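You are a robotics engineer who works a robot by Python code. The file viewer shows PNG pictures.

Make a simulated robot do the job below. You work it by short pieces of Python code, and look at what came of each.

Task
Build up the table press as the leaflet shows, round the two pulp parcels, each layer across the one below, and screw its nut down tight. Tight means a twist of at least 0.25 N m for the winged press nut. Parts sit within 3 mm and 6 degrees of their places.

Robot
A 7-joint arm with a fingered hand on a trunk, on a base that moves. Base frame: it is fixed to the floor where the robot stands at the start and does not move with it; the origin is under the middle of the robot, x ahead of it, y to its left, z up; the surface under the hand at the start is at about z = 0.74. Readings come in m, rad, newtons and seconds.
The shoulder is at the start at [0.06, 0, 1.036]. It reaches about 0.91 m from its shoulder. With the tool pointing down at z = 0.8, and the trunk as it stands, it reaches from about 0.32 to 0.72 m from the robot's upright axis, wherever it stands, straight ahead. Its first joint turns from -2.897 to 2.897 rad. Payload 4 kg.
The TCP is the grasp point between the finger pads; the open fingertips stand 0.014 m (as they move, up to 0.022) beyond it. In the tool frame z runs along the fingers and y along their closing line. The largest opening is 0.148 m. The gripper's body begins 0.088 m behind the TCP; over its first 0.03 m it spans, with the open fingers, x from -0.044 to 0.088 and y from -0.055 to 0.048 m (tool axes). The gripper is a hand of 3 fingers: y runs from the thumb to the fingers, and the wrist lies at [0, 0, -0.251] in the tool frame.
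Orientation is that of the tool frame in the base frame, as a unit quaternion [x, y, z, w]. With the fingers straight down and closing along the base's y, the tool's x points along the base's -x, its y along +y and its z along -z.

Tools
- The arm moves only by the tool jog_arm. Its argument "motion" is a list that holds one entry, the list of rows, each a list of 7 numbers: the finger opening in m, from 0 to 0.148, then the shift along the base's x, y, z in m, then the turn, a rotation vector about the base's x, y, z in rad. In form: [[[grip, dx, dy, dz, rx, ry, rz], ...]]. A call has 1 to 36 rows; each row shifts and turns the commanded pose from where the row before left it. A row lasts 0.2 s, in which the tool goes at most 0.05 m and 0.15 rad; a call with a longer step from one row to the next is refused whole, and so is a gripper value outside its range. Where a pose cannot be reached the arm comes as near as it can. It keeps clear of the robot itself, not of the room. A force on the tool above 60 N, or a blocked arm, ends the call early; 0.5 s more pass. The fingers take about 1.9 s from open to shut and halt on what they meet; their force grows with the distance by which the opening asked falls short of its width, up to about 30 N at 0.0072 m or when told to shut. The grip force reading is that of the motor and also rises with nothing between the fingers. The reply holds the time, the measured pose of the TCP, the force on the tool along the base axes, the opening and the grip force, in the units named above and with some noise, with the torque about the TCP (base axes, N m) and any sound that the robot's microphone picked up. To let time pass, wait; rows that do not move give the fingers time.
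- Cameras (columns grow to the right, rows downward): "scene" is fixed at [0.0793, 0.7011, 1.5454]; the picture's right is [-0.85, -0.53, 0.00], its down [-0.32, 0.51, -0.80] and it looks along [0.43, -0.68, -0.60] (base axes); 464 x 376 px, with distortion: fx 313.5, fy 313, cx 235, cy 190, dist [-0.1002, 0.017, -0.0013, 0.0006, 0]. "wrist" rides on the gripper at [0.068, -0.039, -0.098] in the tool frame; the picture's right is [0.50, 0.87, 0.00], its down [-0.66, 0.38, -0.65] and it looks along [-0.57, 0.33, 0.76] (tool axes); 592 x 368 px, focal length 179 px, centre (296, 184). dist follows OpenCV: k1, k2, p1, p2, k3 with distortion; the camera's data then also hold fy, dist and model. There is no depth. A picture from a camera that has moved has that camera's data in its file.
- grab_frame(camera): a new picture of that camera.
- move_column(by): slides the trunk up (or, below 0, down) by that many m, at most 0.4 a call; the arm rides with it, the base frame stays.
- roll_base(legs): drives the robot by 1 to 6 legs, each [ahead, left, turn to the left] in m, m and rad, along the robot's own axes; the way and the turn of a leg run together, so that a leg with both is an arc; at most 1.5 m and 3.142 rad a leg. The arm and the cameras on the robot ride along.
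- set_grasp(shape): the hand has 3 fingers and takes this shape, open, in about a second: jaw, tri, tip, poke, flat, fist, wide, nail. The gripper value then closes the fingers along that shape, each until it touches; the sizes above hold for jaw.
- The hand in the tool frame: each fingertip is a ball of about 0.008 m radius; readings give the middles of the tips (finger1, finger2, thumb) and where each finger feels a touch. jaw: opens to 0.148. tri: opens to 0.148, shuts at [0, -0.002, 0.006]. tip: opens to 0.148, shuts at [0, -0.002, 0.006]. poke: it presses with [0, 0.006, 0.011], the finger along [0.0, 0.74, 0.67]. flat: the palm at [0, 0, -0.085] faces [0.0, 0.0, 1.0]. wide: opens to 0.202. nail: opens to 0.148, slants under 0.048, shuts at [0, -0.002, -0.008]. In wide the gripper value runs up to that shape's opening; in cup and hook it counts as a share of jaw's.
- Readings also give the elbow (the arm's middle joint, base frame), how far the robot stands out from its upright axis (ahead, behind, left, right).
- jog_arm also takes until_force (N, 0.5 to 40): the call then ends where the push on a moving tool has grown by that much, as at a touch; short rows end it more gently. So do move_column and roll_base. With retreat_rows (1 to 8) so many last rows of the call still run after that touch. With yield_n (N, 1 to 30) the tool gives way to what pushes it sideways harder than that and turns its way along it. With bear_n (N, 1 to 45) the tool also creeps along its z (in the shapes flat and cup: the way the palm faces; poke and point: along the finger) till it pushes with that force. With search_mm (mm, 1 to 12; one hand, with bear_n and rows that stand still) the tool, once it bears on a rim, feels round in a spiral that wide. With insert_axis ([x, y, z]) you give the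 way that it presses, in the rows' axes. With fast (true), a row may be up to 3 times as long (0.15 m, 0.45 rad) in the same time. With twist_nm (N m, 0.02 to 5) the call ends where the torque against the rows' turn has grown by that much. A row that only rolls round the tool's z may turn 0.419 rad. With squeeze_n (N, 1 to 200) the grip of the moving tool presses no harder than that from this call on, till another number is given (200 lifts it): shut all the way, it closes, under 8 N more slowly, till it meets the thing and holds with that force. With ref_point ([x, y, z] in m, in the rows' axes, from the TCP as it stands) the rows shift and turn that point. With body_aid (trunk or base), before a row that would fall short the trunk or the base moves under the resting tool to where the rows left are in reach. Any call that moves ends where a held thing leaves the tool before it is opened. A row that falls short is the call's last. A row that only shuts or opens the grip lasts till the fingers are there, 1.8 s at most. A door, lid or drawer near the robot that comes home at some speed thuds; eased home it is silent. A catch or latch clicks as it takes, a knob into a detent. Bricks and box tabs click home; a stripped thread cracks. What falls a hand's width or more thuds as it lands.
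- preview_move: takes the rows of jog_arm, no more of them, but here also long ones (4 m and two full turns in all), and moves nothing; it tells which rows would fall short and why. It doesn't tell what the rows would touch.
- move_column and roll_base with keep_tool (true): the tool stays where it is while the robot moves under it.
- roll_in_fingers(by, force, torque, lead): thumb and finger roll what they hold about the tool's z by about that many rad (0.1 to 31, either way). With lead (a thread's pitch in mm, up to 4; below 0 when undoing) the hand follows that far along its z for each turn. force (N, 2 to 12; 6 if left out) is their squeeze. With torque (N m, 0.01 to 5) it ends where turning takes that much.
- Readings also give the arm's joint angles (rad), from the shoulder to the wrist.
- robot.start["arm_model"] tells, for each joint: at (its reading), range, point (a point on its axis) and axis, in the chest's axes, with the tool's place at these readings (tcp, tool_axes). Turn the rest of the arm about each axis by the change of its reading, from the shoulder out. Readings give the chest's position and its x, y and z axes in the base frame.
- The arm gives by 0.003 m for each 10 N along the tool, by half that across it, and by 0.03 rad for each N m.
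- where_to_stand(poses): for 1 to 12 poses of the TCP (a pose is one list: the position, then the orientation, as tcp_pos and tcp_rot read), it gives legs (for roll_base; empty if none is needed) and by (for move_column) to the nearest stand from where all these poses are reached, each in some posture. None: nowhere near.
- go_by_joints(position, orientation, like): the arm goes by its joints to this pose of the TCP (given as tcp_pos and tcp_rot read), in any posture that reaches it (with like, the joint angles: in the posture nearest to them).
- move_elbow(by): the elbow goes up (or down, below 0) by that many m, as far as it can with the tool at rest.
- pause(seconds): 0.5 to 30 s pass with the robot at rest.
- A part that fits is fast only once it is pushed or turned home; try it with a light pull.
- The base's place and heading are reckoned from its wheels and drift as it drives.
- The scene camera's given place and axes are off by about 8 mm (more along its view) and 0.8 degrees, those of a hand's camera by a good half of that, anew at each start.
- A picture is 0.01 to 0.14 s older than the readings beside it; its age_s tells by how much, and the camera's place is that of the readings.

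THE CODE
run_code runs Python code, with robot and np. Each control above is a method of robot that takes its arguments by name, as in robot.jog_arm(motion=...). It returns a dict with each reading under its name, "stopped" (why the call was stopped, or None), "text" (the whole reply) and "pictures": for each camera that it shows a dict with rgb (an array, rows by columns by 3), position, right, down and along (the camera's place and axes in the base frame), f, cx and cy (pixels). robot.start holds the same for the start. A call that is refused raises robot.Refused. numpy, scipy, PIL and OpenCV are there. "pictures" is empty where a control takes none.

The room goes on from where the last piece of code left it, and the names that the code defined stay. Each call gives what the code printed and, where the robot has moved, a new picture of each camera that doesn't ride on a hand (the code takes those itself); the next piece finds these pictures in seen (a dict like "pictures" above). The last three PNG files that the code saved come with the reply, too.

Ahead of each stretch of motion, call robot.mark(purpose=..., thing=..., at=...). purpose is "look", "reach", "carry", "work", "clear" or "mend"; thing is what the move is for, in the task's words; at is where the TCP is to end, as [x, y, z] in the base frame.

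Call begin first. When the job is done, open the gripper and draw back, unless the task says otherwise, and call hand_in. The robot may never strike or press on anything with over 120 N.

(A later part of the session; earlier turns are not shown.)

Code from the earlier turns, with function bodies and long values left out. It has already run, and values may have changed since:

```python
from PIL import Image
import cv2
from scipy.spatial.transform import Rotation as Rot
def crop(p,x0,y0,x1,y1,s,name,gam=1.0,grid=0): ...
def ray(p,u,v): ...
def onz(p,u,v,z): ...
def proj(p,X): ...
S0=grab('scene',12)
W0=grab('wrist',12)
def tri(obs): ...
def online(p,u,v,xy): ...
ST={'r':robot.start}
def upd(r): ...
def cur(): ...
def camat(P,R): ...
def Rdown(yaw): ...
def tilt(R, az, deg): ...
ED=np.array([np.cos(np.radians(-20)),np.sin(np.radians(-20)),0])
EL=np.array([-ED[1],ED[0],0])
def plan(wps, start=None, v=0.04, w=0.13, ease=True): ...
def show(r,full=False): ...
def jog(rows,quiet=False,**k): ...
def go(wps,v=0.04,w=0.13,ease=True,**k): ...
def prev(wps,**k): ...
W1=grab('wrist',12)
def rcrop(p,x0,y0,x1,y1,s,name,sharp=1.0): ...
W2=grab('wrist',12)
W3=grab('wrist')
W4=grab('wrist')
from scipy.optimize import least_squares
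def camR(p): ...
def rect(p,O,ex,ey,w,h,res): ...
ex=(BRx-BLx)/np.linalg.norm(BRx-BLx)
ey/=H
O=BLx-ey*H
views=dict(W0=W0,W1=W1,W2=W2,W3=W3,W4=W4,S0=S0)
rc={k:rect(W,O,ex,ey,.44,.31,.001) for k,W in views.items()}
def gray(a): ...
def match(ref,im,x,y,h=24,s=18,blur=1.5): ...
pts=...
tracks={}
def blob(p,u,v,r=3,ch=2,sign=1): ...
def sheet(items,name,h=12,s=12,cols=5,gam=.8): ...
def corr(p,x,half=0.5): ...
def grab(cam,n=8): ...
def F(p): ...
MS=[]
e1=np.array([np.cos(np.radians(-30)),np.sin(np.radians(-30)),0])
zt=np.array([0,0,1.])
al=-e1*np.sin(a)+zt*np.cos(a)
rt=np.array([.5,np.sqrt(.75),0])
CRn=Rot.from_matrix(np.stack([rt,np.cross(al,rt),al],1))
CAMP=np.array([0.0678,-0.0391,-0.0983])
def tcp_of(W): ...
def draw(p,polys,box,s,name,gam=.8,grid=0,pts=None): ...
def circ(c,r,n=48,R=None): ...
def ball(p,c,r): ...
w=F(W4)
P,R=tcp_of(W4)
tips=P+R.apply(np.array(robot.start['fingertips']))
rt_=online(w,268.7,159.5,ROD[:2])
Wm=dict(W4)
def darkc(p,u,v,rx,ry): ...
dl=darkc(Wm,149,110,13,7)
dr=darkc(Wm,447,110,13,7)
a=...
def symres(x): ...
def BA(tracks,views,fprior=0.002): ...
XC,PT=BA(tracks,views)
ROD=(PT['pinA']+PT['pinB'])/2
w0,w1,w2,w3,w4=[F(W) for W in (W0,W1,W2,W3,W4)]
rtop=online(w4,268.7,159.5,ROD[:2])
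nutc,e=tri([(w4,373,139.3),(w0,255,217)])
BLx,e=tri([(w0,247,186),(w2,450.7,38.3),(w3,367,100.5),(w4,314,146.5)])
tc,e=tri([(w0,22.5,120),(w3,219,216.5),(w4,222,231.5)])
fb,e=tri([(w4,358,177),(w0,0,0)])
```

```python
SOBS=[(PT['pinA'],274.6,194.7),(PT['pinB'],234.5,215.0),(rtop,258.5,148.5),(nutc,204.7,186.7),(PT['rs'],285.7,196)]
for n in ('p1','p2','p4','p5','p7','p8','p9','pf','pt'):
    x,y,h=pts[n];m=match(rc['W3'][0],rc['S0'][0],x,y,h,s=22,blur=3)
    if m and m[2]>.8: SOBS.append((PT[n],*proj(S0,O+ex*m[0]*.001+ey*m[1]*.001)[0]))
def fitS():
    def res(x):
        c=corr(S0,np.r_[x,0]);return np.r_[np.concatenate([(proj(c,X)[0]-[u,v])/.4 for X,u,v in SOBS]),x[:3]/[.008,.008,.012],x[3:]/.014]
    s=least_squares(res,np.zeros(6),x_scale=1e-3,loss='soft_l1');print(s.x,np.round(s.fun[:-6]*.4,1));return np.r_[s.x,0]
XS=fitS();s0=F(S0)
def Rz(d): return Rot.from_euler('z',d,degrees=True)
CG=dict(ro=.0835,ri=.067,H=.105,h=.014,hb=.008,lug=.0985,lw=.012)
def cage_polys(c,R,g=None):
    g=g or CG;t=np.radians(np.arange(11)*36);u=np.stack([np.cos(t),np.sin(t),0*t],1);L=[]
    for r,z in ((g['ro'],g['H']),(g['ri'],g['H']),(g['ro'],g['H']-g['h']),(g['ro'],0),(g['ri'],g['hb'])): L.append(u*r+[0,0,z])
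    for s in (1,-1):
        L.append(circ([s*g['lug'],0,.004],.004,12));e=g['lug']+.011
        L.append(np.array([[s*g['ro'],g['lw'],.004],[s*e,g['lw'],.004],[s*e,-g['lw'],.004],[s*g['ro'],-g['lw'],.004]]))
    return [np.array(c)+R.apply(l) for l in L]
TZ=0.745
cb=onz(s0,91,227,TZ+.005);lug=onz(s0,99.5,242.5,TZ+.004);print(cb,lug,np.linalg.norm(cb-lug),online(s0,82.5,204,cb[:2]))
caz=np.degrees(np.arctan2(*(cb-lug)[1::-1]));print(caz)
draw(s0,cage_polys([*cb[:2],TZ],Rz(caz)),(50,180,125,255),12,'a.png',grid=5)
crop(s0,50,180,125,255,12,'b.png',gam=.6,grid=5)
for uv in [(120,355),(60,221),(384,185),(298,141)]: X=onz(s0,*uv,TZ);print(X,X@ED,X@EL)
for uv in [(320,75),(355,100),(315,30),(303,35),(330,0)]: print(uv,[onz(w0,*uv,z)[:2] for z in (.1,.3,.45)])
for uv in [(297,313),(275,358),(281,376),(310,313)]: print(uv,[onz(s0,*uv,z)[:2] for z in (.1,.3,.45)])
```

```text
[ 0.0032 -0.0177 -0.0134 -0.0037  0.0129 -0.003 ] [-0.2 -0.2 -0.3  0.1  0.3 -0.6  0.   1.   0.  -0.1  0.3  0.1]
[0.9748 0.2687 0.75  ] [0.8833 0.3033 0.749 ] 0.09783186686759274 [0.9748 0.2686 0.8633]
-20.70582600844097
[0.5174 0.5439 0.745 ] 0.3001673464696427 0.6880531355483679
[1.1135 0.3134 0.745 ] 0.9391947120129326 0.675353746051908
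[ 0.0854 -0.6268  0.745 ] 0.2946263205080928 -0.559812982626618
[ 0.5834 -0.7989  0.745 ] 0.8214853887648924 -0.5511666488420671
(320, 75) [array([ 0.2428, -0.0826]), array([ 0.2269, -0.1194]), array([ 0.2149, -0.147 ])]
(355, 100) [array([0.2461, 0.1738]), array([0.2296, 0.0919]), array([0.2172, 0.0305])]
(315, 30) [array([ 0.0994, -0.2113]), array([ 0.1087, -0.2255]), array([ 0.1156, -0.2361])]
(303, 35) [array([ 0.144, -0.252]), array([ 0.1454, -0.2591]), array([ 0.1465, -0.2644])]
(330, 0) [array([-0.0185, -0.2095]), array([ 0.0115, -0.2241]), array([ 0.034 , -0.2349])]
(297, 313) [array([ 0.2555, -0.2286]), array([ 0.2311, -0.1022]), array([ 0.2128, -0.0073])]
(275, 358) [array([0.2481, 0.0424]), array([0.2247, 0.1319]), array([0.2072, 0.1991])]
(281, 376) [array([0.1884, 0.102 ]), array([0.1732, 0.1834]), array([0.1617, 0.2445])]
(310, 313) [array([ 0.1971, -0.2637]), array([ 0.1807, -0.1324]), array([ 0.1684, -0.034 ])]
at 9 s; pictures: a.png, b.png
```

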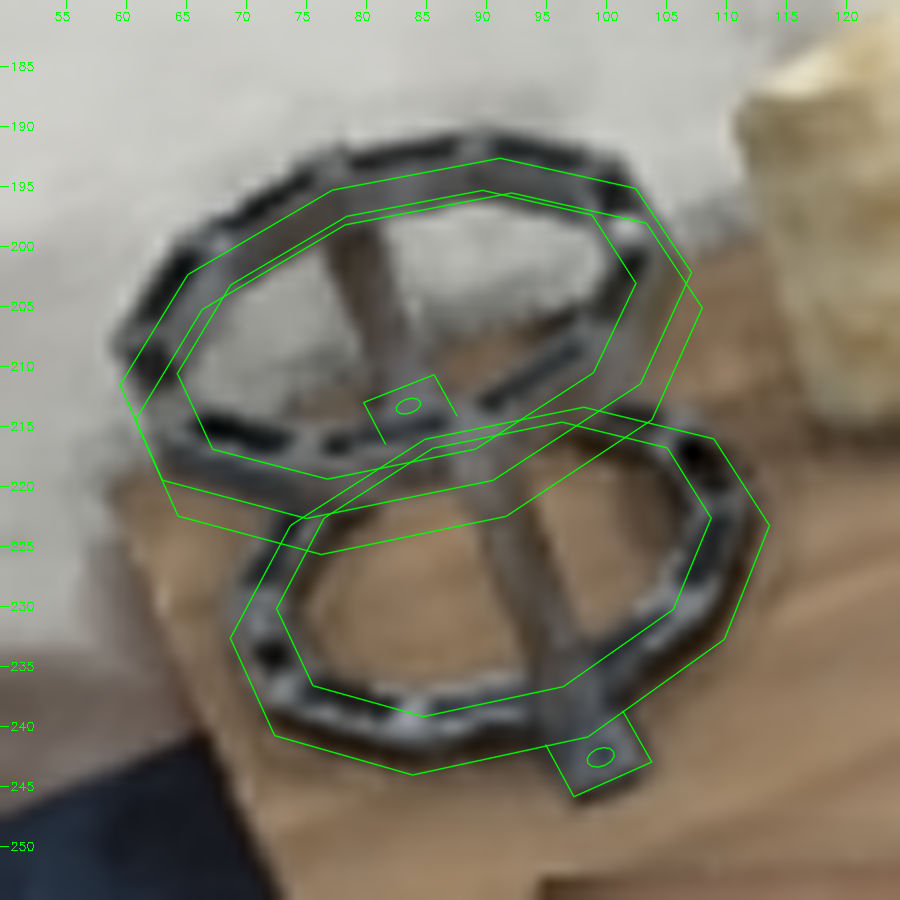

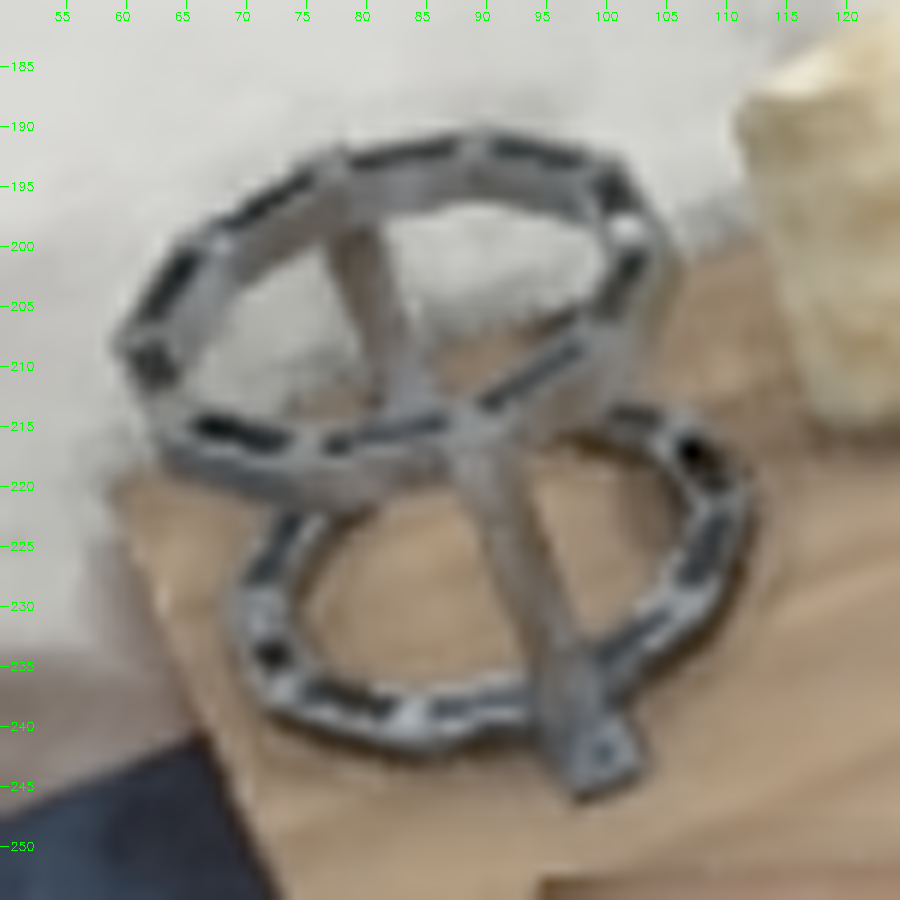

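```python
def basepose():
    x,y,h=ST['r']['robot x, y, heading'];return np.array([x,y]),h
def leg_to(xy,hd):
    p,h=basepose();th=hd-h;D=np.array([[np.cos(h),np.sin(h)],[-np.sin(h),np.cos(h)]])@(np.array(xy[:2])-p)
    if abs(th)<1e-4: v=D
    else: v=np.linalg.solve(np.array([[np.sin(th),-(1-np.cos(th))],[1-np.cos(th),np.sin(th)]])/th,D)
    return [float(v[0]),float(v[1]),float(th)]
L=leg_to(0.035*ED+0.45*EL,np.radians(-20));print(L)
robot.mark(purpose="reach",thing="hoop cage",at=[0.635,0.165,1.11])
r=upd(robot.roll_base(legs=[L]));show(r,True)
W5=grab('wrist');w5=F(W5)
draw(w5,[[PT['pinA']],[PT['pinB']],[rtop],[nutc],[BLx],[PT['rs']]]+[[PT[n]] for n in pts],(0,0,592,368),2.5,'a.png',grid=20)
```

```text
[0.11480565790333384, 0.44176010415080447, -0.3500658503988659]
t 11.6 P [0.6307 0.1723 1.111 ] F [-0.3, 0.8, -0.5] M [0.05, 0.02, 0.01] gap 0.1478 gf 0.0 stop None
    clock: 11.6
    tcp_pos: [0.6307, 0.1723, 1.111]
    tcp_rot: [0.868, 0.497, 0.002, -0.002]
    force: [-0.3, 0.8, -0.5]
    moment: [0.05, 0.02, 0.01]
    finger_gap: 0.1478
    grasp_force: 0.0
    shape: jaw
    fingertips: [[0.0712, 0.0407, 0.0061], [-0.0715, 0.0413, 0.0061], [-0.0001, -0.0818, 0.0057]]
    joint angles: [-0.604, 0.433, -1.129, 1.396, 0.393, 1.555, -0.319]
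    elbow: [0.4059, 0.4055, 1.3373]
    trunk travel left (down, up): [-0.471, 0.119]
    robot x, y, heading: [0.1937, 0.4237, -0.357]
    stands out: [0.563, 0.299, 0.309, 0.3]
    chest position: [0.192, 0.4213, 1.0358]
    chest axes: [[0.9372, -0.3489, 0.0001], [0.3489, 0.9372, 0.0005], [-0.0002, -0.0004, 1.0]]
at 12 s; pictures: scene, a.png
```

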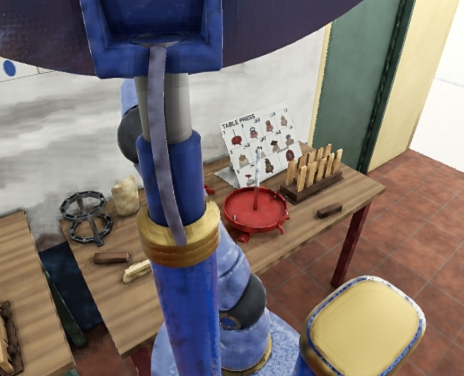

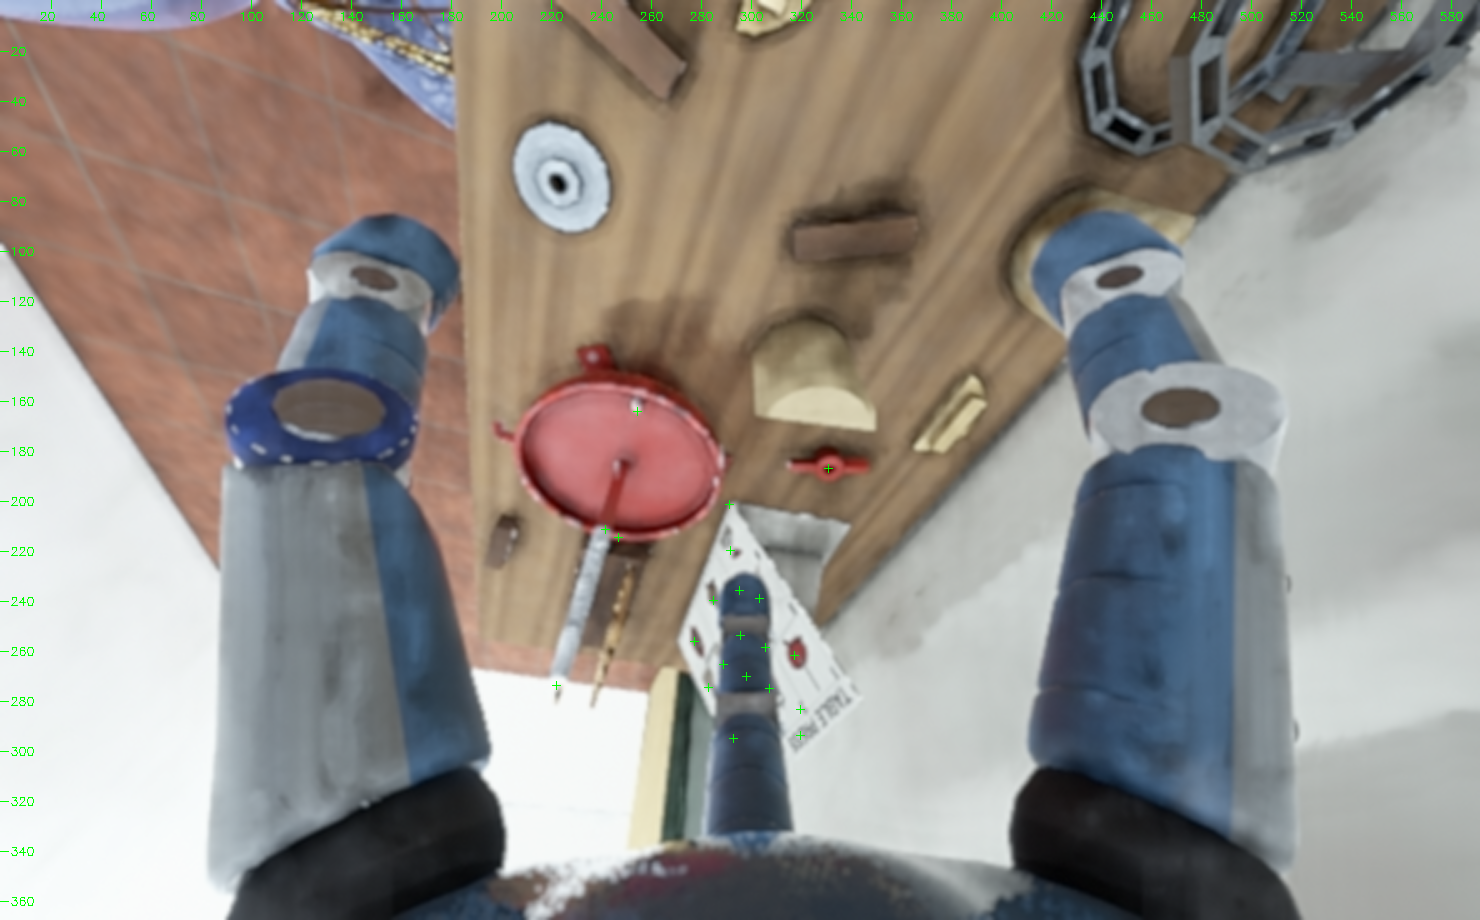

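```python
Rg=tilt(Rdown(-111),-21,10)
cc=np.array([0.9748,0.2687,0]);ca=np.array([np.cos(np.radians(-21)),np.sin(np.radians(-21)),0])
Pg=cc-ca*0.061+[0,0,0.853]
Pa=Pg+np.array([0,0,0.11])-ca*0.02-EL*0.03
prev([(Pa,Rg,0.056),(Pg,None,None)])
robot.mark(purpose="reach",thing="hoop cage",at=Pa.tolist())
r=go([(Pa,Rg,0.056)]);print(r['fingertips'])
W6=grab('wrist');w6=F(W6)
CG.update(H=.12,h=.022,ro=.081,ri=.065)
draw(w6,cage_polys([*cc[:2],TZ],Rz(-21)),(0,0,592,368),2.5,'a.png',grid=20)
crop(w6,220,20,520,240,5,'b.png',gam=.7,grid=10)
```

```text
every row is in reach
fingertips at the last pose, as now bent (base frame): [[0.983, 0.343, 0.855], [0.932, 0.21, 0.855], [0.844, 0.32, 0.833]]
t 14.1 P [0.8891 0.2716 0.9638] F [-0.3, 0.6, -0.9] M [0.07, 0.0, -0.01] gap 0.0499 gf 0.1 stop None
    joints allow a turn about the tool's z of: [3.142, -3.142]
[[0.0216, 0.0125, 0.0035], [-0.0199, 0.0123, 0.0029], [-0.0004, -0.0315, 0.0041]]
at 14 s; pictures: scene, a.png, b.png
```

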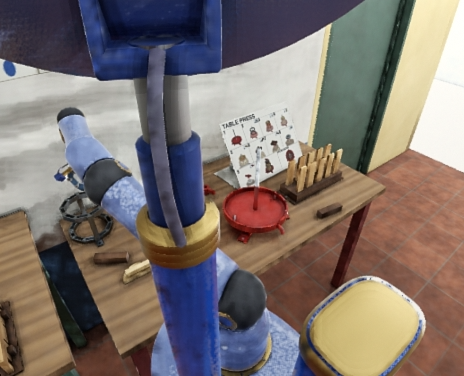

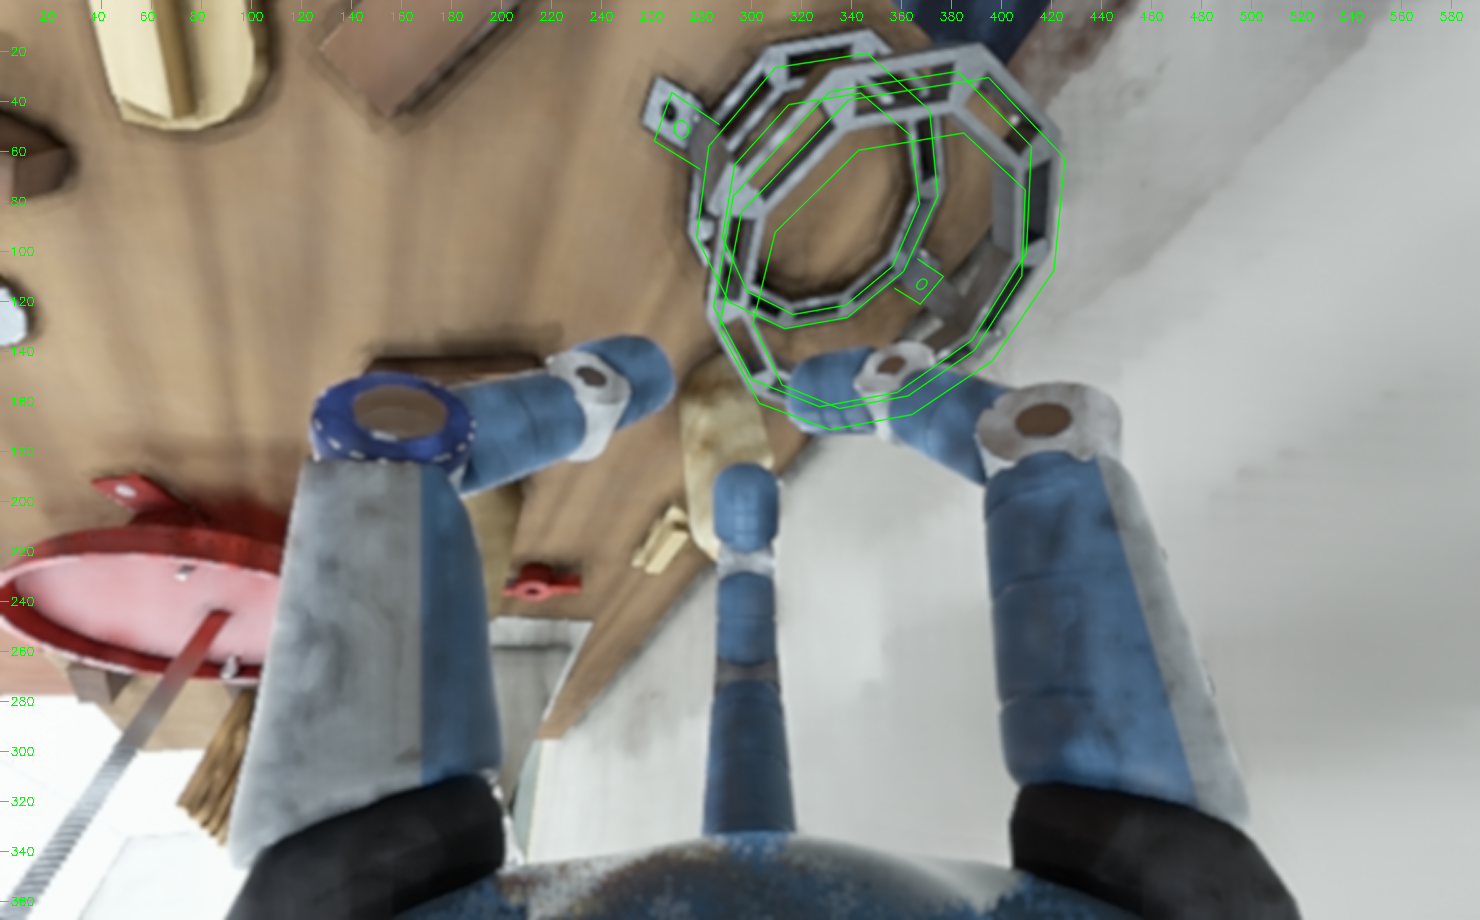

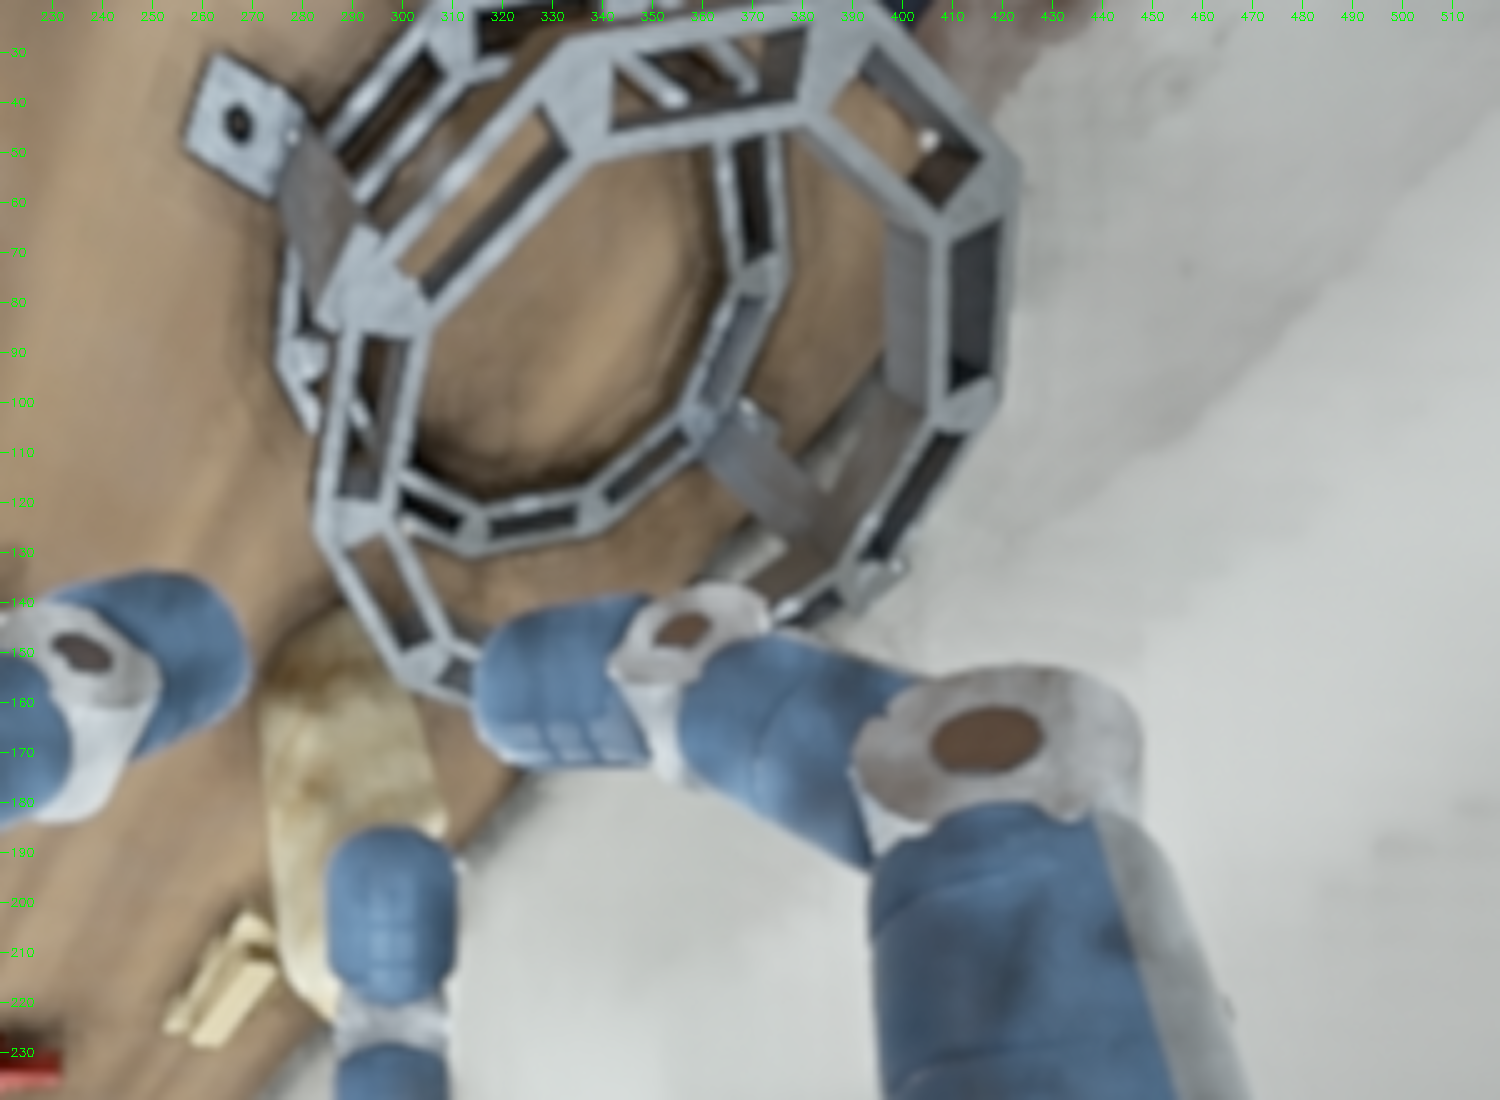

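```python
def px(X,Y,x0,y0,s): return x0+X/s-.5,y0+Y/s-.5
# slot angle, outer(1)/inner(0), tangential sign (+ = counter-clockwise)
cl=[(162,1,1,393,263),(162,1,-1,541,102),(162,0,-1,572,151),(162,0,1,424,303),(126,1,1,613,55),(126,1,-1,810,24),(126,0,-1,797,104),(126,0,1,610,133),(90,1,1,872,43),(90,1,-1,984,155),(90,0,-1,940,209),(90,0,1,829,109),(54,1,1,1002,218),(54,1,-1,993,376),(54,0,-1,948,396),(54,0,1,949,238),(198,1,-1,362,335),(198,0,-1,403,337),(198,0,1,380,500),(198,1,1,335,497),(234,1,-1,342,545),(234,0,-1,383,536),(234,0,1,430,640),(234,1,1,400,655)]
def res(z):
    c=np.array([z[0],z[1],z[2]]);o=[]
    for a,io,sg,X,Y in cl:
        p=c+Rz(z[3]+a).apply([z[4]+(io-.5)*z[5],sg*z[6]/2,0]);o+=list(proj(w6,p)[0]-px(X,Y,220,20,5))
    p=c+Rz(z[3]).apply([-.0985,0,0]);p[2]=TZ+.004;o+=list(2*(proj(w6,p)[0]-px(238,124,220,20,5)))
    return np.array(o)
s=least_squares(res,[.975,.27,.865,-21,.069,.009,.036],x_scale=[1e-3]*3+[1]+[1e-3]*3);print(s.x,np.round(s.fun,1))
CG=dict(rs=s.x[4],st=s.x[5],sw=s.x[6],H=s.x[2]-TZ,h=.022,hb=.008,lug=.0985,wall=.003,hl=.004)
def cage_polys(c,R,g=None,parts='tblu'):
    g=g or CG;t=np.radians(np.arange(11)*36);u=np.stack([np.cos(t),np.sin(t),0*t],1)/np.cos(np.radians(18));L=[]
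    ro=g['rs']+g['st']/2+g['wall'];ri=g['rs']-g['st']/2-g['wall']
    for key,z in (('t',g['H']),('b',g['hb'])):
        if key in parts:
            L+=[u*ro+[0,0,z],u*ri+[0,0,z]]
            for k in range(10): L.append(Rz(18+36*k).apply([[g['rs']+a*g['st']/2,b*g['sw']/2,z] for a,b in((1,1),(1,-1),(-1,-1),(-1,1),(1,1))]))
    for sg in (1,-1):
        if 'l' in parts:
            L.append(circ([sg*g['lug'],0,g['hl']],.004,12));e=g['lug']+.01;w=.011
            L.append(np.array([[sg*.085,w,g['hl']],[sg*e,w,g['hl']],[sg*e,-w,g['hl']],[sg*.085,-w,g['hl']]]))
        if 'u' in parts: L.append(np.array([[sg*.084,.009,0.004],[sg*.084,.009,g['H']],[sg*.084,-.009,g['H']],[sg*.084,-.009,0.004]]))
    return [np.array(c)+R.apply(l) for l in L]
cc=np.array([*s.x[:2],TZ]);caz=s.x[3]
draw(w6,cage_polys(cc,Rz(caz)),(245,0,435,180),6,'a.png',gam=.7)
draw(w5,cage_polys(cc,Rz(caz)),(420,0,592,80),8,'b.png',gam=.7)
```

```text
[  0.9678   0.2762   0.8647 -20.3717   0.0686   0.0098   0.0339] [ 0.3 -0.3 -0.2 -0.1 -0.2  0.3  0.9 -0.   0.1  0.6 -0.3  0.  -0.3 -1.2 -0.2 -0.5  0.3  0.1 -0.1  0.3  0.   0.5  0.2 -0.4 -0.1 -0.5 -0.4 -0.1 -0.4
  0.2  0.3  0.7 -0.2 -0.9  1.3  0.4 -0.7  0.4 -0.3 -0.1  0.   1.2 -0.5 -0.9  1.  -0.   0.   0.3 -0.4  0.4]
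at 14 s; pictures: a.png, b.png
```

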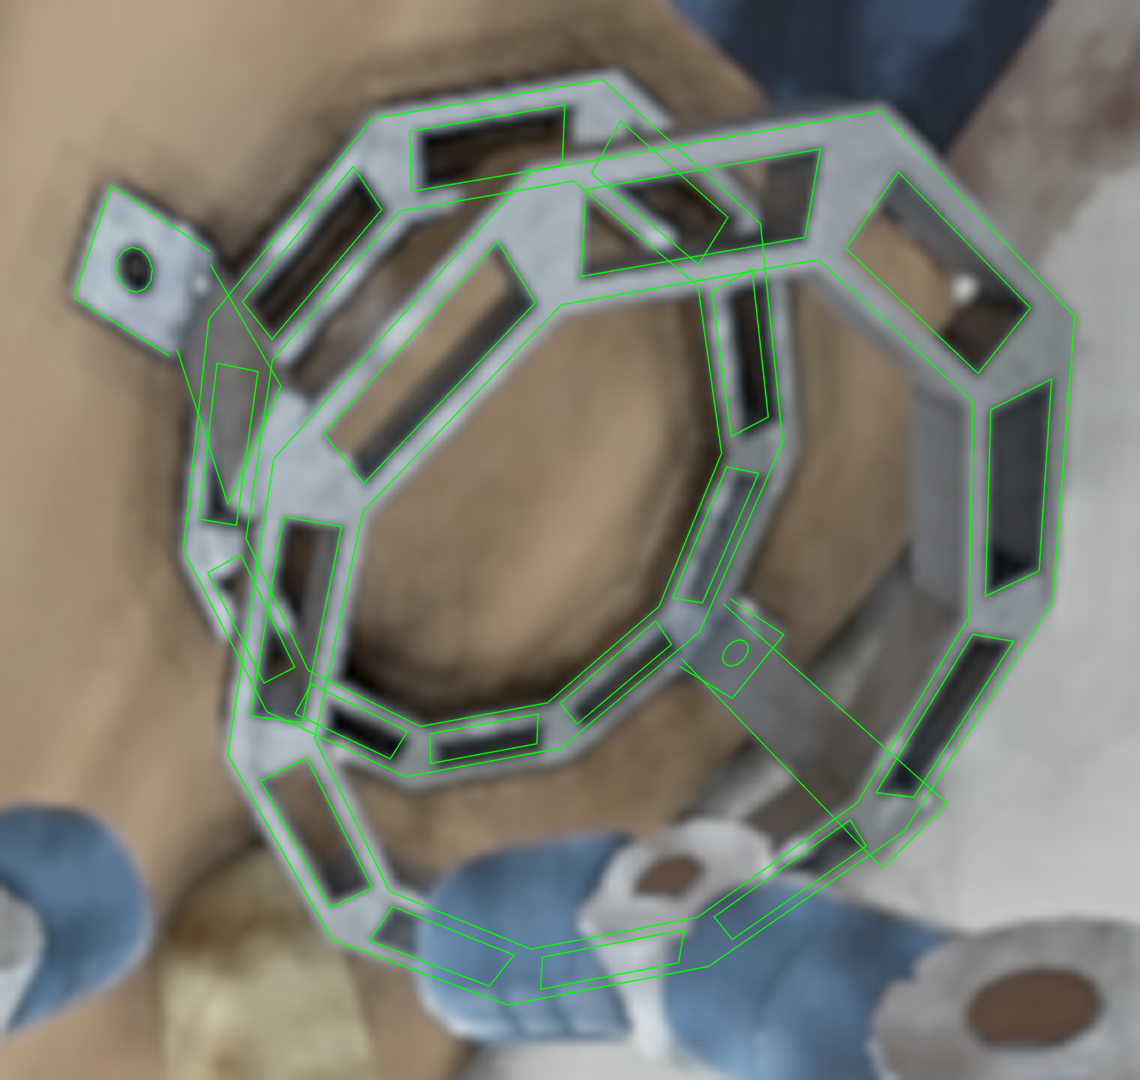

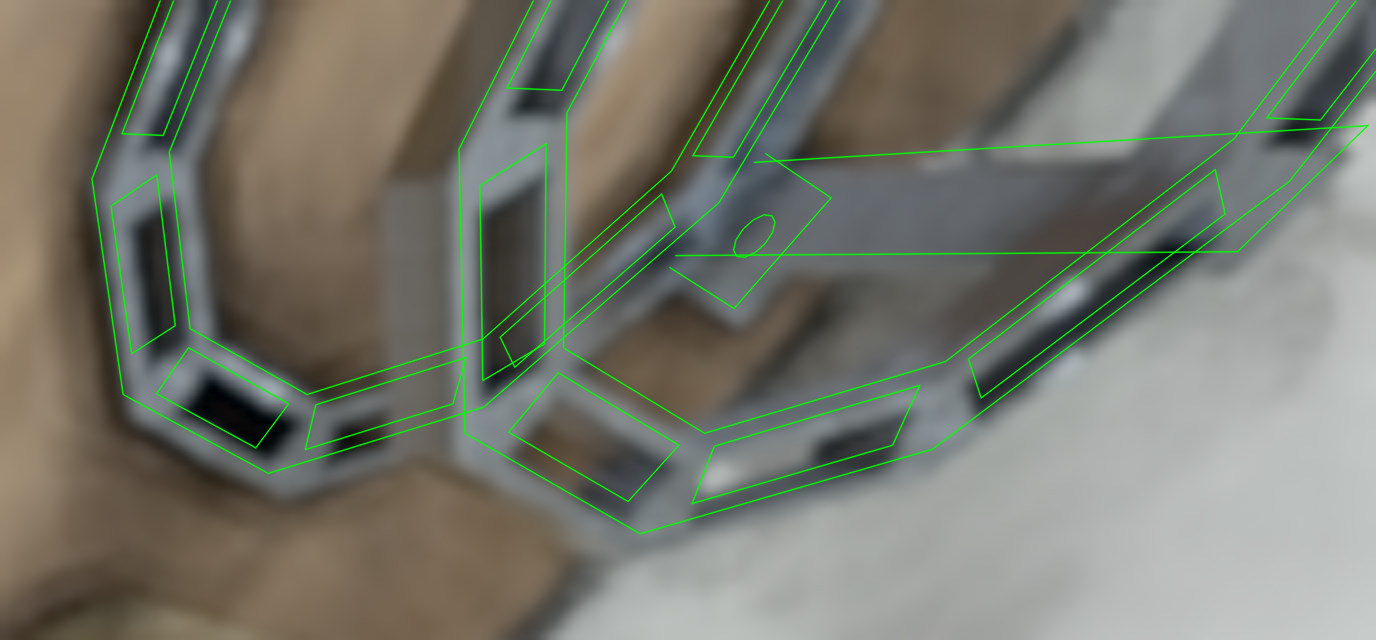

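```python
from scipy.ndimage import map_coordinates
def seg(a,b,B,n=5,m=.15):
    a,b=np.array(a,float),np.array(b,float);t=np.linspace(m,1-m,n)[:,None];T=(b-a)/np.linalg.norm(b-a)
    return np.concatenate([a+(b-a)*t,np.tile(T,(n,1)),np.tile(B,(n,1))],1)
def xf(E,c,R): return np.concatenate([np.array(c)+R.apply(E[:,:3]),R.apply(E[:,3:6]),R.apply(E[:,6:9])],1)
def findedges(p,E,chan,rad,thr,mask=None,pol=True):
    g=cv2.GaussianBlur((p['rgb']@np.array(chan,np.float32)).astype(np.float32),(0,0),.5)
    u=proj(p,E[:,:3]);t=proj(p,E[:,:3]+E[:,3:6]*1e-4)-u;b=proj(p,E[:,:3]+E[:,6:9]*1e-4)-u
    n=np.stack([-t[:,1],t[:,0]],1);n/=np.linalg.norm(n,axis=1)[:,None];n*=np.sign((n*b).sum(1))[:,None]
    ss=np.arange(-rad,rad+.01,.125);Q=u[:,None]+ss[None,:,None]*n[:,None]
    def sm(Q): return map_coordinates(g,[Q[...,1],Q[...,0]],order=3,mode='nearest')
    d=sm(Q+.5*n[:,None])-sm(Q-.5*n[:,None])
    if not pol: d=np.abs(d)
    i=d.argmax(1);ar=np.arange(len(E))
    ok=(d[ar,i]>thr)&(i>0)&(i<len(ss)-1)&(u[:,0]>2)&(u[:,0]<g.shape[1]-3)&(u[:,1]>2)&(u[:,1]<g.shape[0]-3)&((E[:,:3]-p['position'])@p['along']>0.01)
    if mask is not None: ok&=mask(u,E)
    return ok,Q[ar,i],n
def efit(model,z0,sd,vs,chan=(0,0,1),rads=(3.5,2.5,1.5,1.2),thr=6,extra=None,quiet=False,pol=True):
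    # vs: list of (picture, mask); model(z,i) gives the edges for view i
    z0=np.array(z0,float);sd=np.array(sd,float);z=z0.copy()
    for rad in rads:
        fs=[findedges(p,model(z,i),chan,rad,thr,m,pol) for i,(p,m) in enumerate(vs)]
        def res(y):
            zz=z0+y*sd;o=[]
            for i,((p,m),(ok,q,n)) in enumerate(zip(vs,fs)):
                o.append((((proj(p,model(zz,i)[:,:3])-q)*n).sum(1))[ok]/.35)
            if extra: o.append(extra(zz))
            return np.concatenate(o+[y])
        s=least_squares(res,(z-z0)/sd,loss='cauchy');z=z0+s.x*sd
    if not quiet:
        C=np.linalg.inv(s.jac.T@s.jac);print('fit',z,'\n  sd',np.sqrt(np.diag(C))*sd,'n',[int(f[0].sum()) for f in fs],'med',round(.35*np.median(np.abs(s.fun[:-len(z)])),2))
    ST['fs']=fs
    return z
def slot_edges(rs,st,sw,z,ks=range(10)):
    E=np.vstack([seg([rs+st/2,-sw/2,z],[rs+st/2,sw/2,z],[1,0,0],6),seg([rs-st/2,-sw/2,z],[rs-st/2,sw/2,z],[-1,0,0],6),seg([rs-st/2,sw/2,z],[rs+st/2,sw/2,z],[0,1,0],3,.3),seg([rs-st/2,-sw/2,z],[rs+st/2,-sw/2,z],[0,-1,0],3,.3)])
    return np.vstack([xf(E,[0,0,0],Rz(18+36*k)) for k in ks])
def model(z,i):
    kt=[[0,1,2,3,4,5,6],[0,5,6,7,8,9]][i];kb=[[0,1,3,4,7,8,9],[5,6,7]][i]
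    return xf(np.vstack([slot_edges(z[4],z[5],z[6],z[2],kt),slot_edges(z[4],z[8],z[9],z[7],kb)]),[z[0],z[1],0],Rz(z[3]))
zc=efit(model,[.969,.275,.863,-20.4,.0686,.0098,.034,.751,.009,.033],[.005,.005,.01,3,.003,.002,.003,.01,.002,.003],[(w6,None),(w5,None)],rads=(4,4,3,2,1.5,1.2))
X=onz(w6,*px(238,124,220,20,5),zc[7]-.004);print(X,np.linalg.norm(X[:2]-zc[:2]))
CG.update(rs=zc[4],st=zc[5],sw=zc[6],H=zc[2]-zc[7]+.008)
cc=np.array([zc[0],zc[1],zc[7]-.008]);caz=zc[3]
draw(w6,cage_polys(cc,Rz(caz)),(245,0,435,180),6,'a.png',gam=.7)
draw(w5,cage_polys(cc,Rz(caz)),(420,0,592,80),8,'b.png',gam=.7)
```

```text
fit [  0.9685   0.276    0.8639 -20.3543   0.0687   0.0103   0.0338   0.7578   0.0091   0.0336] 
  sd [0.0001 0.0001 0.0002 0.0615 0.0001 0.0001 0.0002 0.0003 0.0002 0.0002] n [243, 28] med 0.19
[0.8755 0.3113 0.7538] 0.09946797773606528
at 14 s; pictures: a.png, b.png
```

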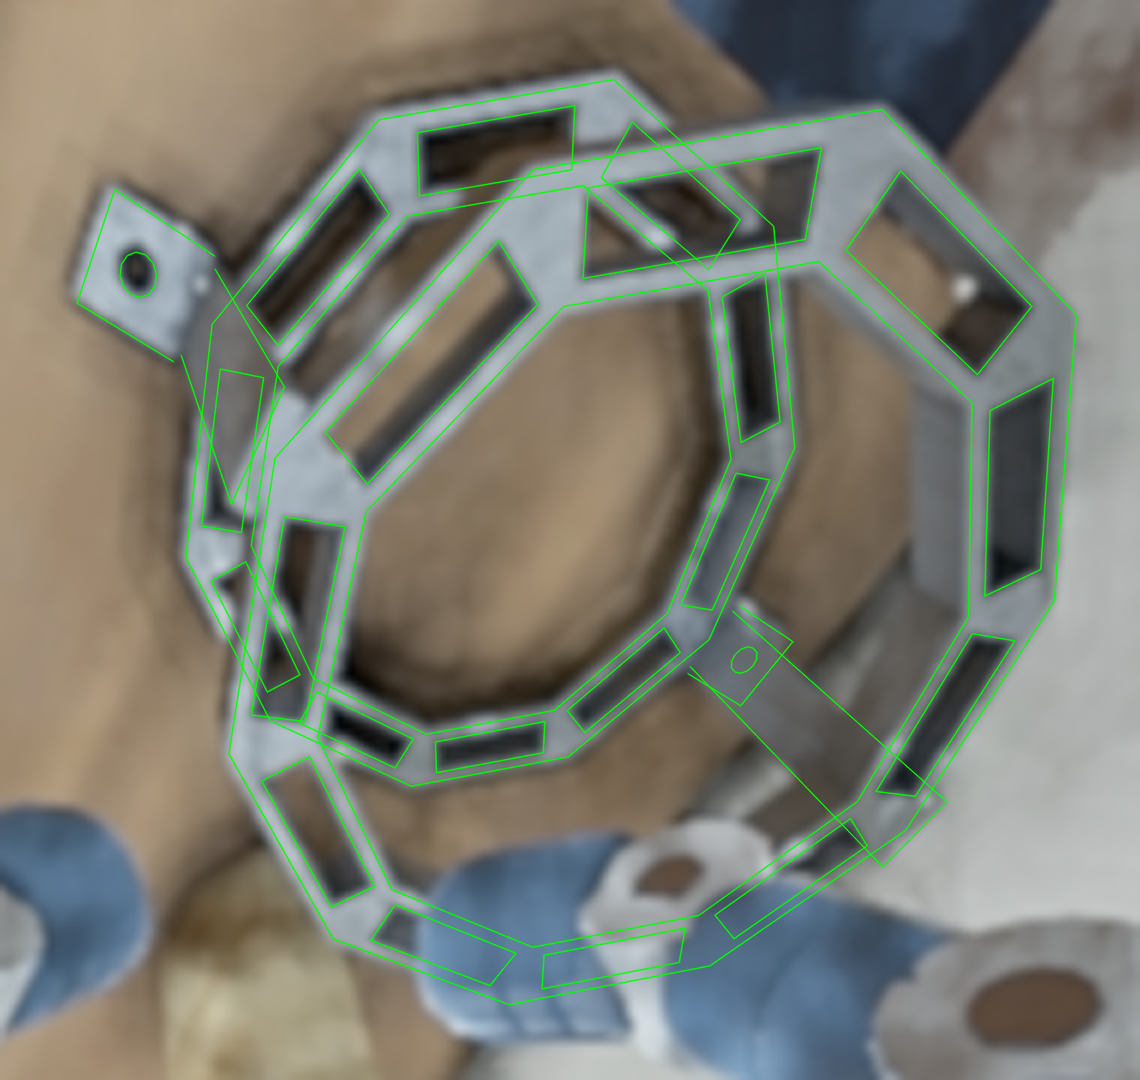

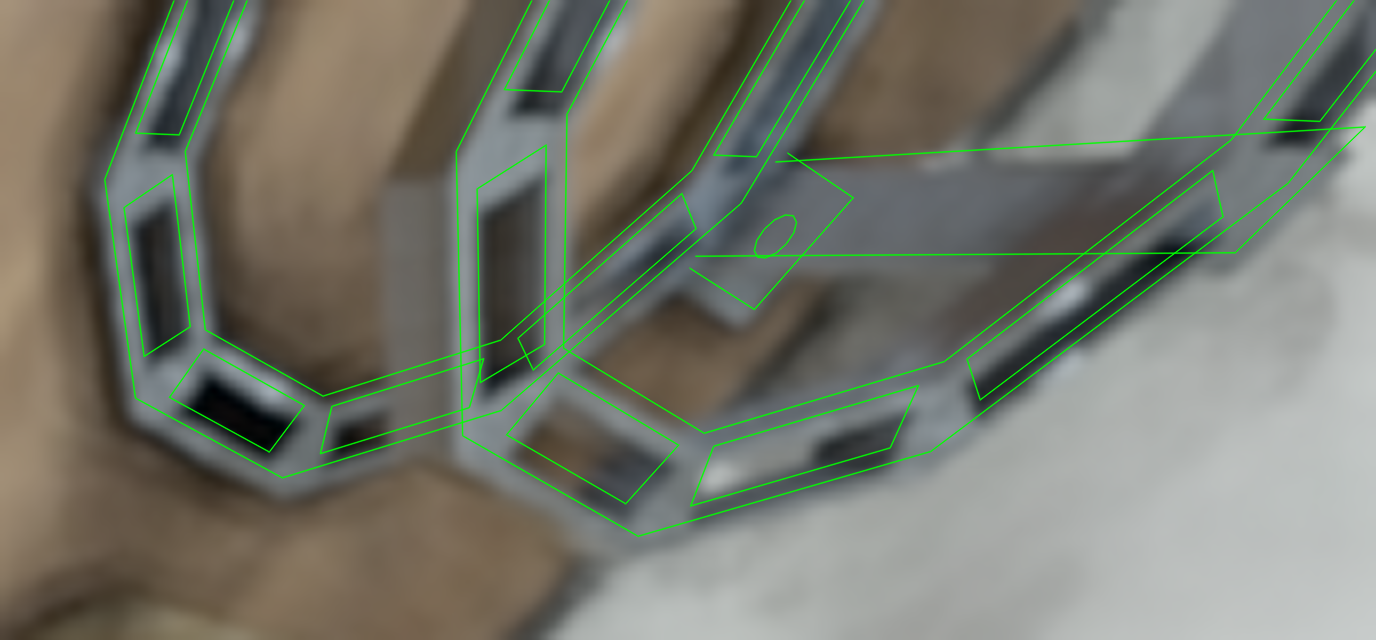

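```python
print(W5['r']['robot x, y, heading'],W6['r']['robot x, y, heading'],W5['r']['chest position'],W6['r']['chest position'],W6['r']['chest axes'])
print(tcp_of(W5)[0],W5['r']['tcp_pos'],tcp_of(W6)[0],W6['r']['tcp_pos'])
its=[(w5,330.7,186.5),(w6,*proj(w6,nutc)[0]),(w5,*blob(w5,254,162.5)),(w6,*proj(w6,PT['pinB'])[0]),(w6,*proj(w6,PT['pinA'])[0]),(w5,*blob(w5,236.5,142)),(w6,*blob(w6,49.5,196,4)),(w4,292.8,14.8),(w5,*proj(w5,rtop)[0]),(w5,*proj(w5,PT['pinA'])[0])]
sheet(its,'a.png')
```

```text
[0.1937, 0.4237, -0.357] [0.1935, 0.4234, -0.357] [0.192, 0.4213, 1.0358] [0.1923, 0.4207, 1.0348] [[0.9373, -0.3486, 0.0], [0.3486, 0.9373, -0.0001], [0.0001, 0.0001, 1.0]]
[0.6318 0.1728 1.1124] [0.6307, 0.1723, 1.111] [0.8887 0.2737 0.9638] [0.8891, 0.2716, 0.9638]
at 14 s; pictures: a.png
```

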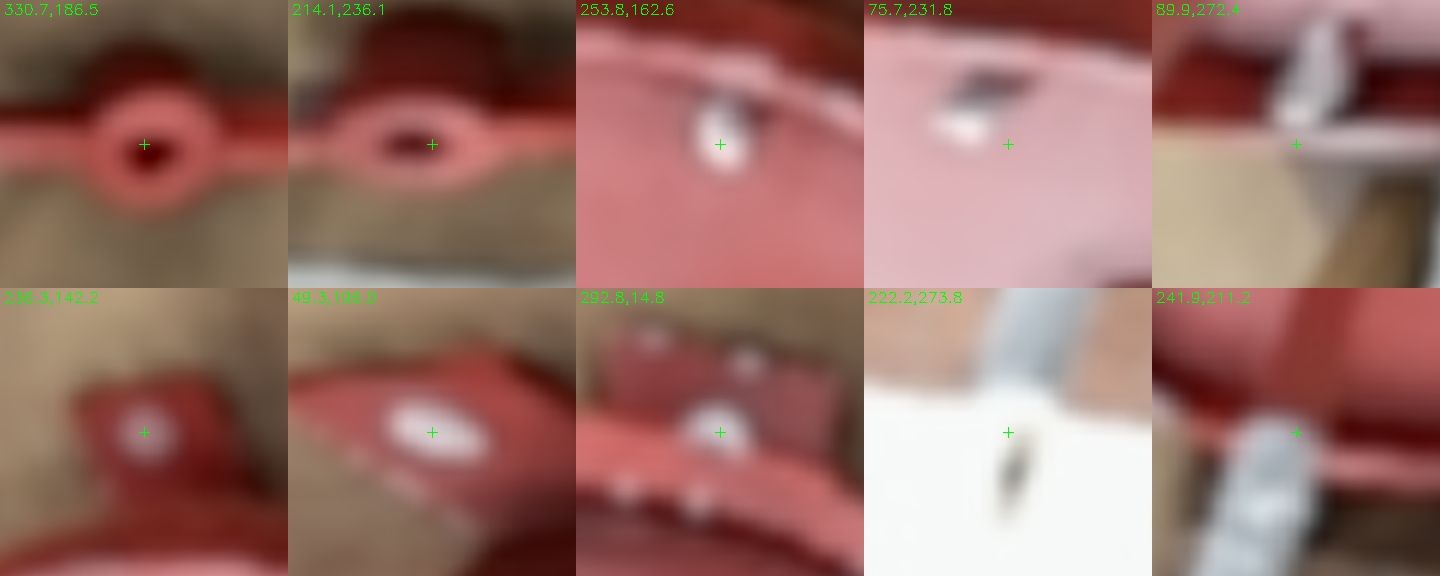

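```python
z5=zc.copy();z5[:2]+=-EL[:2]*.004
z5=efit(lambda z,i:model(z,1),z5,[.005,.005,.003,1,1e-5,1e-5,1e-5,.003,1e-5,1e-5],[(w5,None)],rads=(3,2,1.5),thr=3);f5=ST['fs'][0]
z6=efit(lambda z,i:model(z,0),zc,[.005,.005,.003,1,1e-5,1e-3,1e-3,.003,1e-3,1e-3],[(w6,None)],rads=(2,1.5));f6=ST['fs'][0]
views.update(W5=W5,W6=W6)
tracks['pinB']+=[('W5',254.0,163.3),('W6',71.8,230.5)];tracks['pinA']+=[('W6',89.7,269.8)]
tracks['nut']=[('W4',373,139.3),('W5',331.1,187.1),('W6',212.3,236.2)]
tracks['fs']=[('W5',236.3,142.2),('W6',49.6,196.0),('W4',292.6,15.2)]
def shift(p,d):
    q=dict(p);R=Rot.from_euler('z',d[2]);c=np.array([.5,0,0]);q['position']=c+R.apply(p['position']-c)+[d[0],d[1],0]
    for k in('right','down','along'): q[k]=R.apply(p[k])
    return q
def BA2(usecage=True):
    names=list(tracks);X0=np.array([tri([(F(views[k]),u,v) for k,u,v in tracks[n]])[0] for n in names])
    def res(z):
        vs={k:corr(views[k],z[:7]) for k in views if k[0]!='S'};c5,c6=vs['W5'],vs['W6']
        for k in('W5','W6'): vs[k]=shift(vs[k],z[7:10])
        X=z[20:].reshape(-1,3);o=[];zz=z[10:20]
        for n,x in zip(names,X):
            for k,u,v in tracks[n]: o+=list((proj(vs[k],x)[0]-[u,v])/0.25)
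        e=[(((proj(c,model(zz,i)[:,:3])-f[1])*f[2]).sum(1))[f[0]]/.8 for c,i,f in((c6,0,f6),(c5,1,f5))]
        ST['e']=e;ST['o']=np.array(o)
        return np.r_[o,e[0],e[1],symres(z[:7]),z[:3]/.005,z[3:6]/.007,z[6]/.003,z[7:10]/.02]
    s=least_squares(res,np.r_[XC,0,0,0,zc,X0.ravel()],loss='soft_l1',x_scale='jac');res(s.x)
    C=np.linalg.inv(s.jac.T@s.jac)
    print('x',s.x[:7],'\nsd',np.sqrt(np.diag(C))[:7],'\ndrift',s.x[7:10],'cage',s.x[10:20],'rms',.25*ST['o'].std(),[.8*np.median(abs(e)) for e in ST['e']],symres(s.x[:7]))
    print(np.round(ST['o'][-36:]*.25,1))
    return s.x,dict(zip(names,s.x[20:].reshape(-1,3)))
zb,PT2=BA2()
print({k:PT2[k] for k in('pinA','pinB','rs','fs','nut')})
```

```text
fit [  0.9684   0.2725   0.8668 -20.4845   0.0687   0.0103   0.0338   0.762    0.0091   0.0336] 
  sd [0.0006 0.0001 0.0007 0.0933 0.     0.     0.     0.001  0.     0.    ] n [129] med 0.13
fit [  0.9685   0.276    0.864  -20.337    0.0687   0.0102   0.0338   0.7577   0.009    0.0336] 
  sd [0.0001 0.0001 0.0002 0.0589 0.     0.0001 0.0002 0.0003 0.0002 0.0002] n [243] med 0.15
x [-0.0012  0.0057  0.0069  0.0102 -0.002  -0.0014  0.0003] 
sd [0.0004 0.0007 0.0006 0.0009 0.0008 0.0006 0.0017] 
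drift [-0.0018 -0.0035 -0.0095] cage [  0.969    0.2757   0.862  -19.9324   0.0692   0.0104   0.0342   0.7544   0.0092   0.0338] rms 0.2915538311790666 [np.float64(0.16401283556334575), np.float64(0.35643275241335537)] [ 1.2353  1.69    2.5398  2.6406 -0.6981  0.9343]
[-0.  -0.2  0.  -0.4  0.2  0.2 -0.2 -0.5 -0.   0.2 -0.   0.7 -0.1 -0.2 -0.3  0.1  0.3  0.  -0.2 -0.2  0.3 -0.1 -0.1  0.1 -0.1 -0.1  0.1 -0.1  0.
  0.1  0.  -0.1 -0.2 -0.1  0.1  0.2]
{'pinA': array([ 0.4468, -0.2085,  0.8132]), 'pinB': array([ 0.5163, -0.024 ,  0.8141]), 'rs': array([ 0.4332, -0.3014,  0.753 ]), 'fs': array([0.4611, 0.0065, 0.7516]), 'nut': array([ 0.7406, -0.1475,  0.772 ])}
at 14 s; pictures: none, as the robot has not moved
```

```python
def BA3(pv=1e-6,intr=1e-6):
    names=list(tracks);X0=np.array([PT2[n] for n in names]);ks=['W0','W1','W2','W3','W4','W5','W6']
    def pj(c,X,I):
        u=proj(c,X)-[c['cx'],c['cy']];r2=(u**2).sum(1,keepdims=True)/c['f']**2
        return u*(1+I[0]*r2)*[1,1+I[1]]+[c['cx']+I[2]*100,c['cy']+I[3]*100]
    def res(z):
        D=z[24:66].reshape(7,6);I=z[20:24]
        vs={k:corr(views[k],z[:7]+np.r_[D[i],0]) for i,k in enumerate(ks)};c5,c6=vs['W5'],vs['W6']
        for k in('W5','W6'): vs[k]=shift(vs[k],z[7:10])
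        X=z[66:].reshape(-1,3);o=[];zz=z[10:20]
        for n,x in zip(names,X):
            for k,u,v in tracks[n]: o+=list((pj(vs[k],x,I)[0]-[u,v])/0.25)
        e=[(((pj(c,model(zz,i)[:,:3],I)-f[1])*f[2]).sum(1))[f[0]]/.8 for c,i,f in((c6,0,f6),(c5,1,f5))]
        ST['e']=e;ST['o']=np.array(o)
        return np.r_[o,e[0],e[1],symres(z[:7]),z[:3]/.005,z[3:6]/.007,z[6]/.003,z[7:10]/.02,I/intr,(D/(pv*np.array([1,1,1,2,2,2]))).ravel()]
    s=least_squares(res,np.r_[zb[:20],np.zeros(46),X0.ravel()],loss='soft_l1',x_scale='jac',max_nfev=25);res(s.x)
    print('cost',s.cost,'x',s.x[:7],'drift',s.x[7:10],'I',s.x[20:24],'cage',s.x[10:20],'rms',.25*ST['o'].std(),[.8*np.median(abs(e)) for e in ST['e']],symres(s.x[:7]))
    if pv>1e-5: print(s.x[24:66].reshape(7,6)*1000)
BA3(intr=.02);BA3(pv=.001)
```

```text
cost 54.548552580355675 x [-0.0018  0.007   0.0043 -0.0047  0.002   0.0022  0.007 ] drift [-0.0023 -0.0053 -0.0034] I [-0.001  -0.0096  0.0059  0.0364] cage [  0.9692   0.276    0.8614 -19.9491   0.0693   0.0104   0.0342   0.7527   0.0092   0.0338] rms 0.17838513525427074 [np.float64(0.17987675388115743), np.float64(0.23507432115629334)] [ 1.0882  1.0818  1.7942  1.7952 -0.7127  0.4536]
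cost 28.100211583183196 x [-0.0019  0.0011  0.0083  0.0035 -0.0001  0.0049 -0.0009] drift [ 0.0003 -0.0024 -0.0074] I [ 0. -0.  0.  0.] cage [  0.9706   0.2756   0.8588 -20.1857   0.0694   0.0104   0.0342   0.7522   0.0091   0.0338] rms 0.08336142509313389 [np.float64(0.13156282437513203), np.float64(0.12216443823527796)] [-0.0485 -0.1029  0.5963  0.6148 -1.2365 -0.412 ]
[[-0.2378 -0.4582  0.2083  0.8317  0.225   0.9873]
 [ 0.0838  0.1912 -0.6096  0.0583  0.1913 -0.1553]
 [ 0.0542  0.4881  0.3268 -1.0949  0.2333  0.2255]
 [ 0.0719  0.3057  0.2248  0.032  -0.4345  0.7971]
 [-0.1647 -1.005   0.062   0.1279  0.105  -0.4277]
 [-0.768  -0.4238 -0.4382  0.8642 -0.6297 -1.377 ]
 [ 0.6578  0.8329  0.3115 -0.6023  0.0606 -0.4236]]
at 14 s; pictures: none, as the robot has not moved
```

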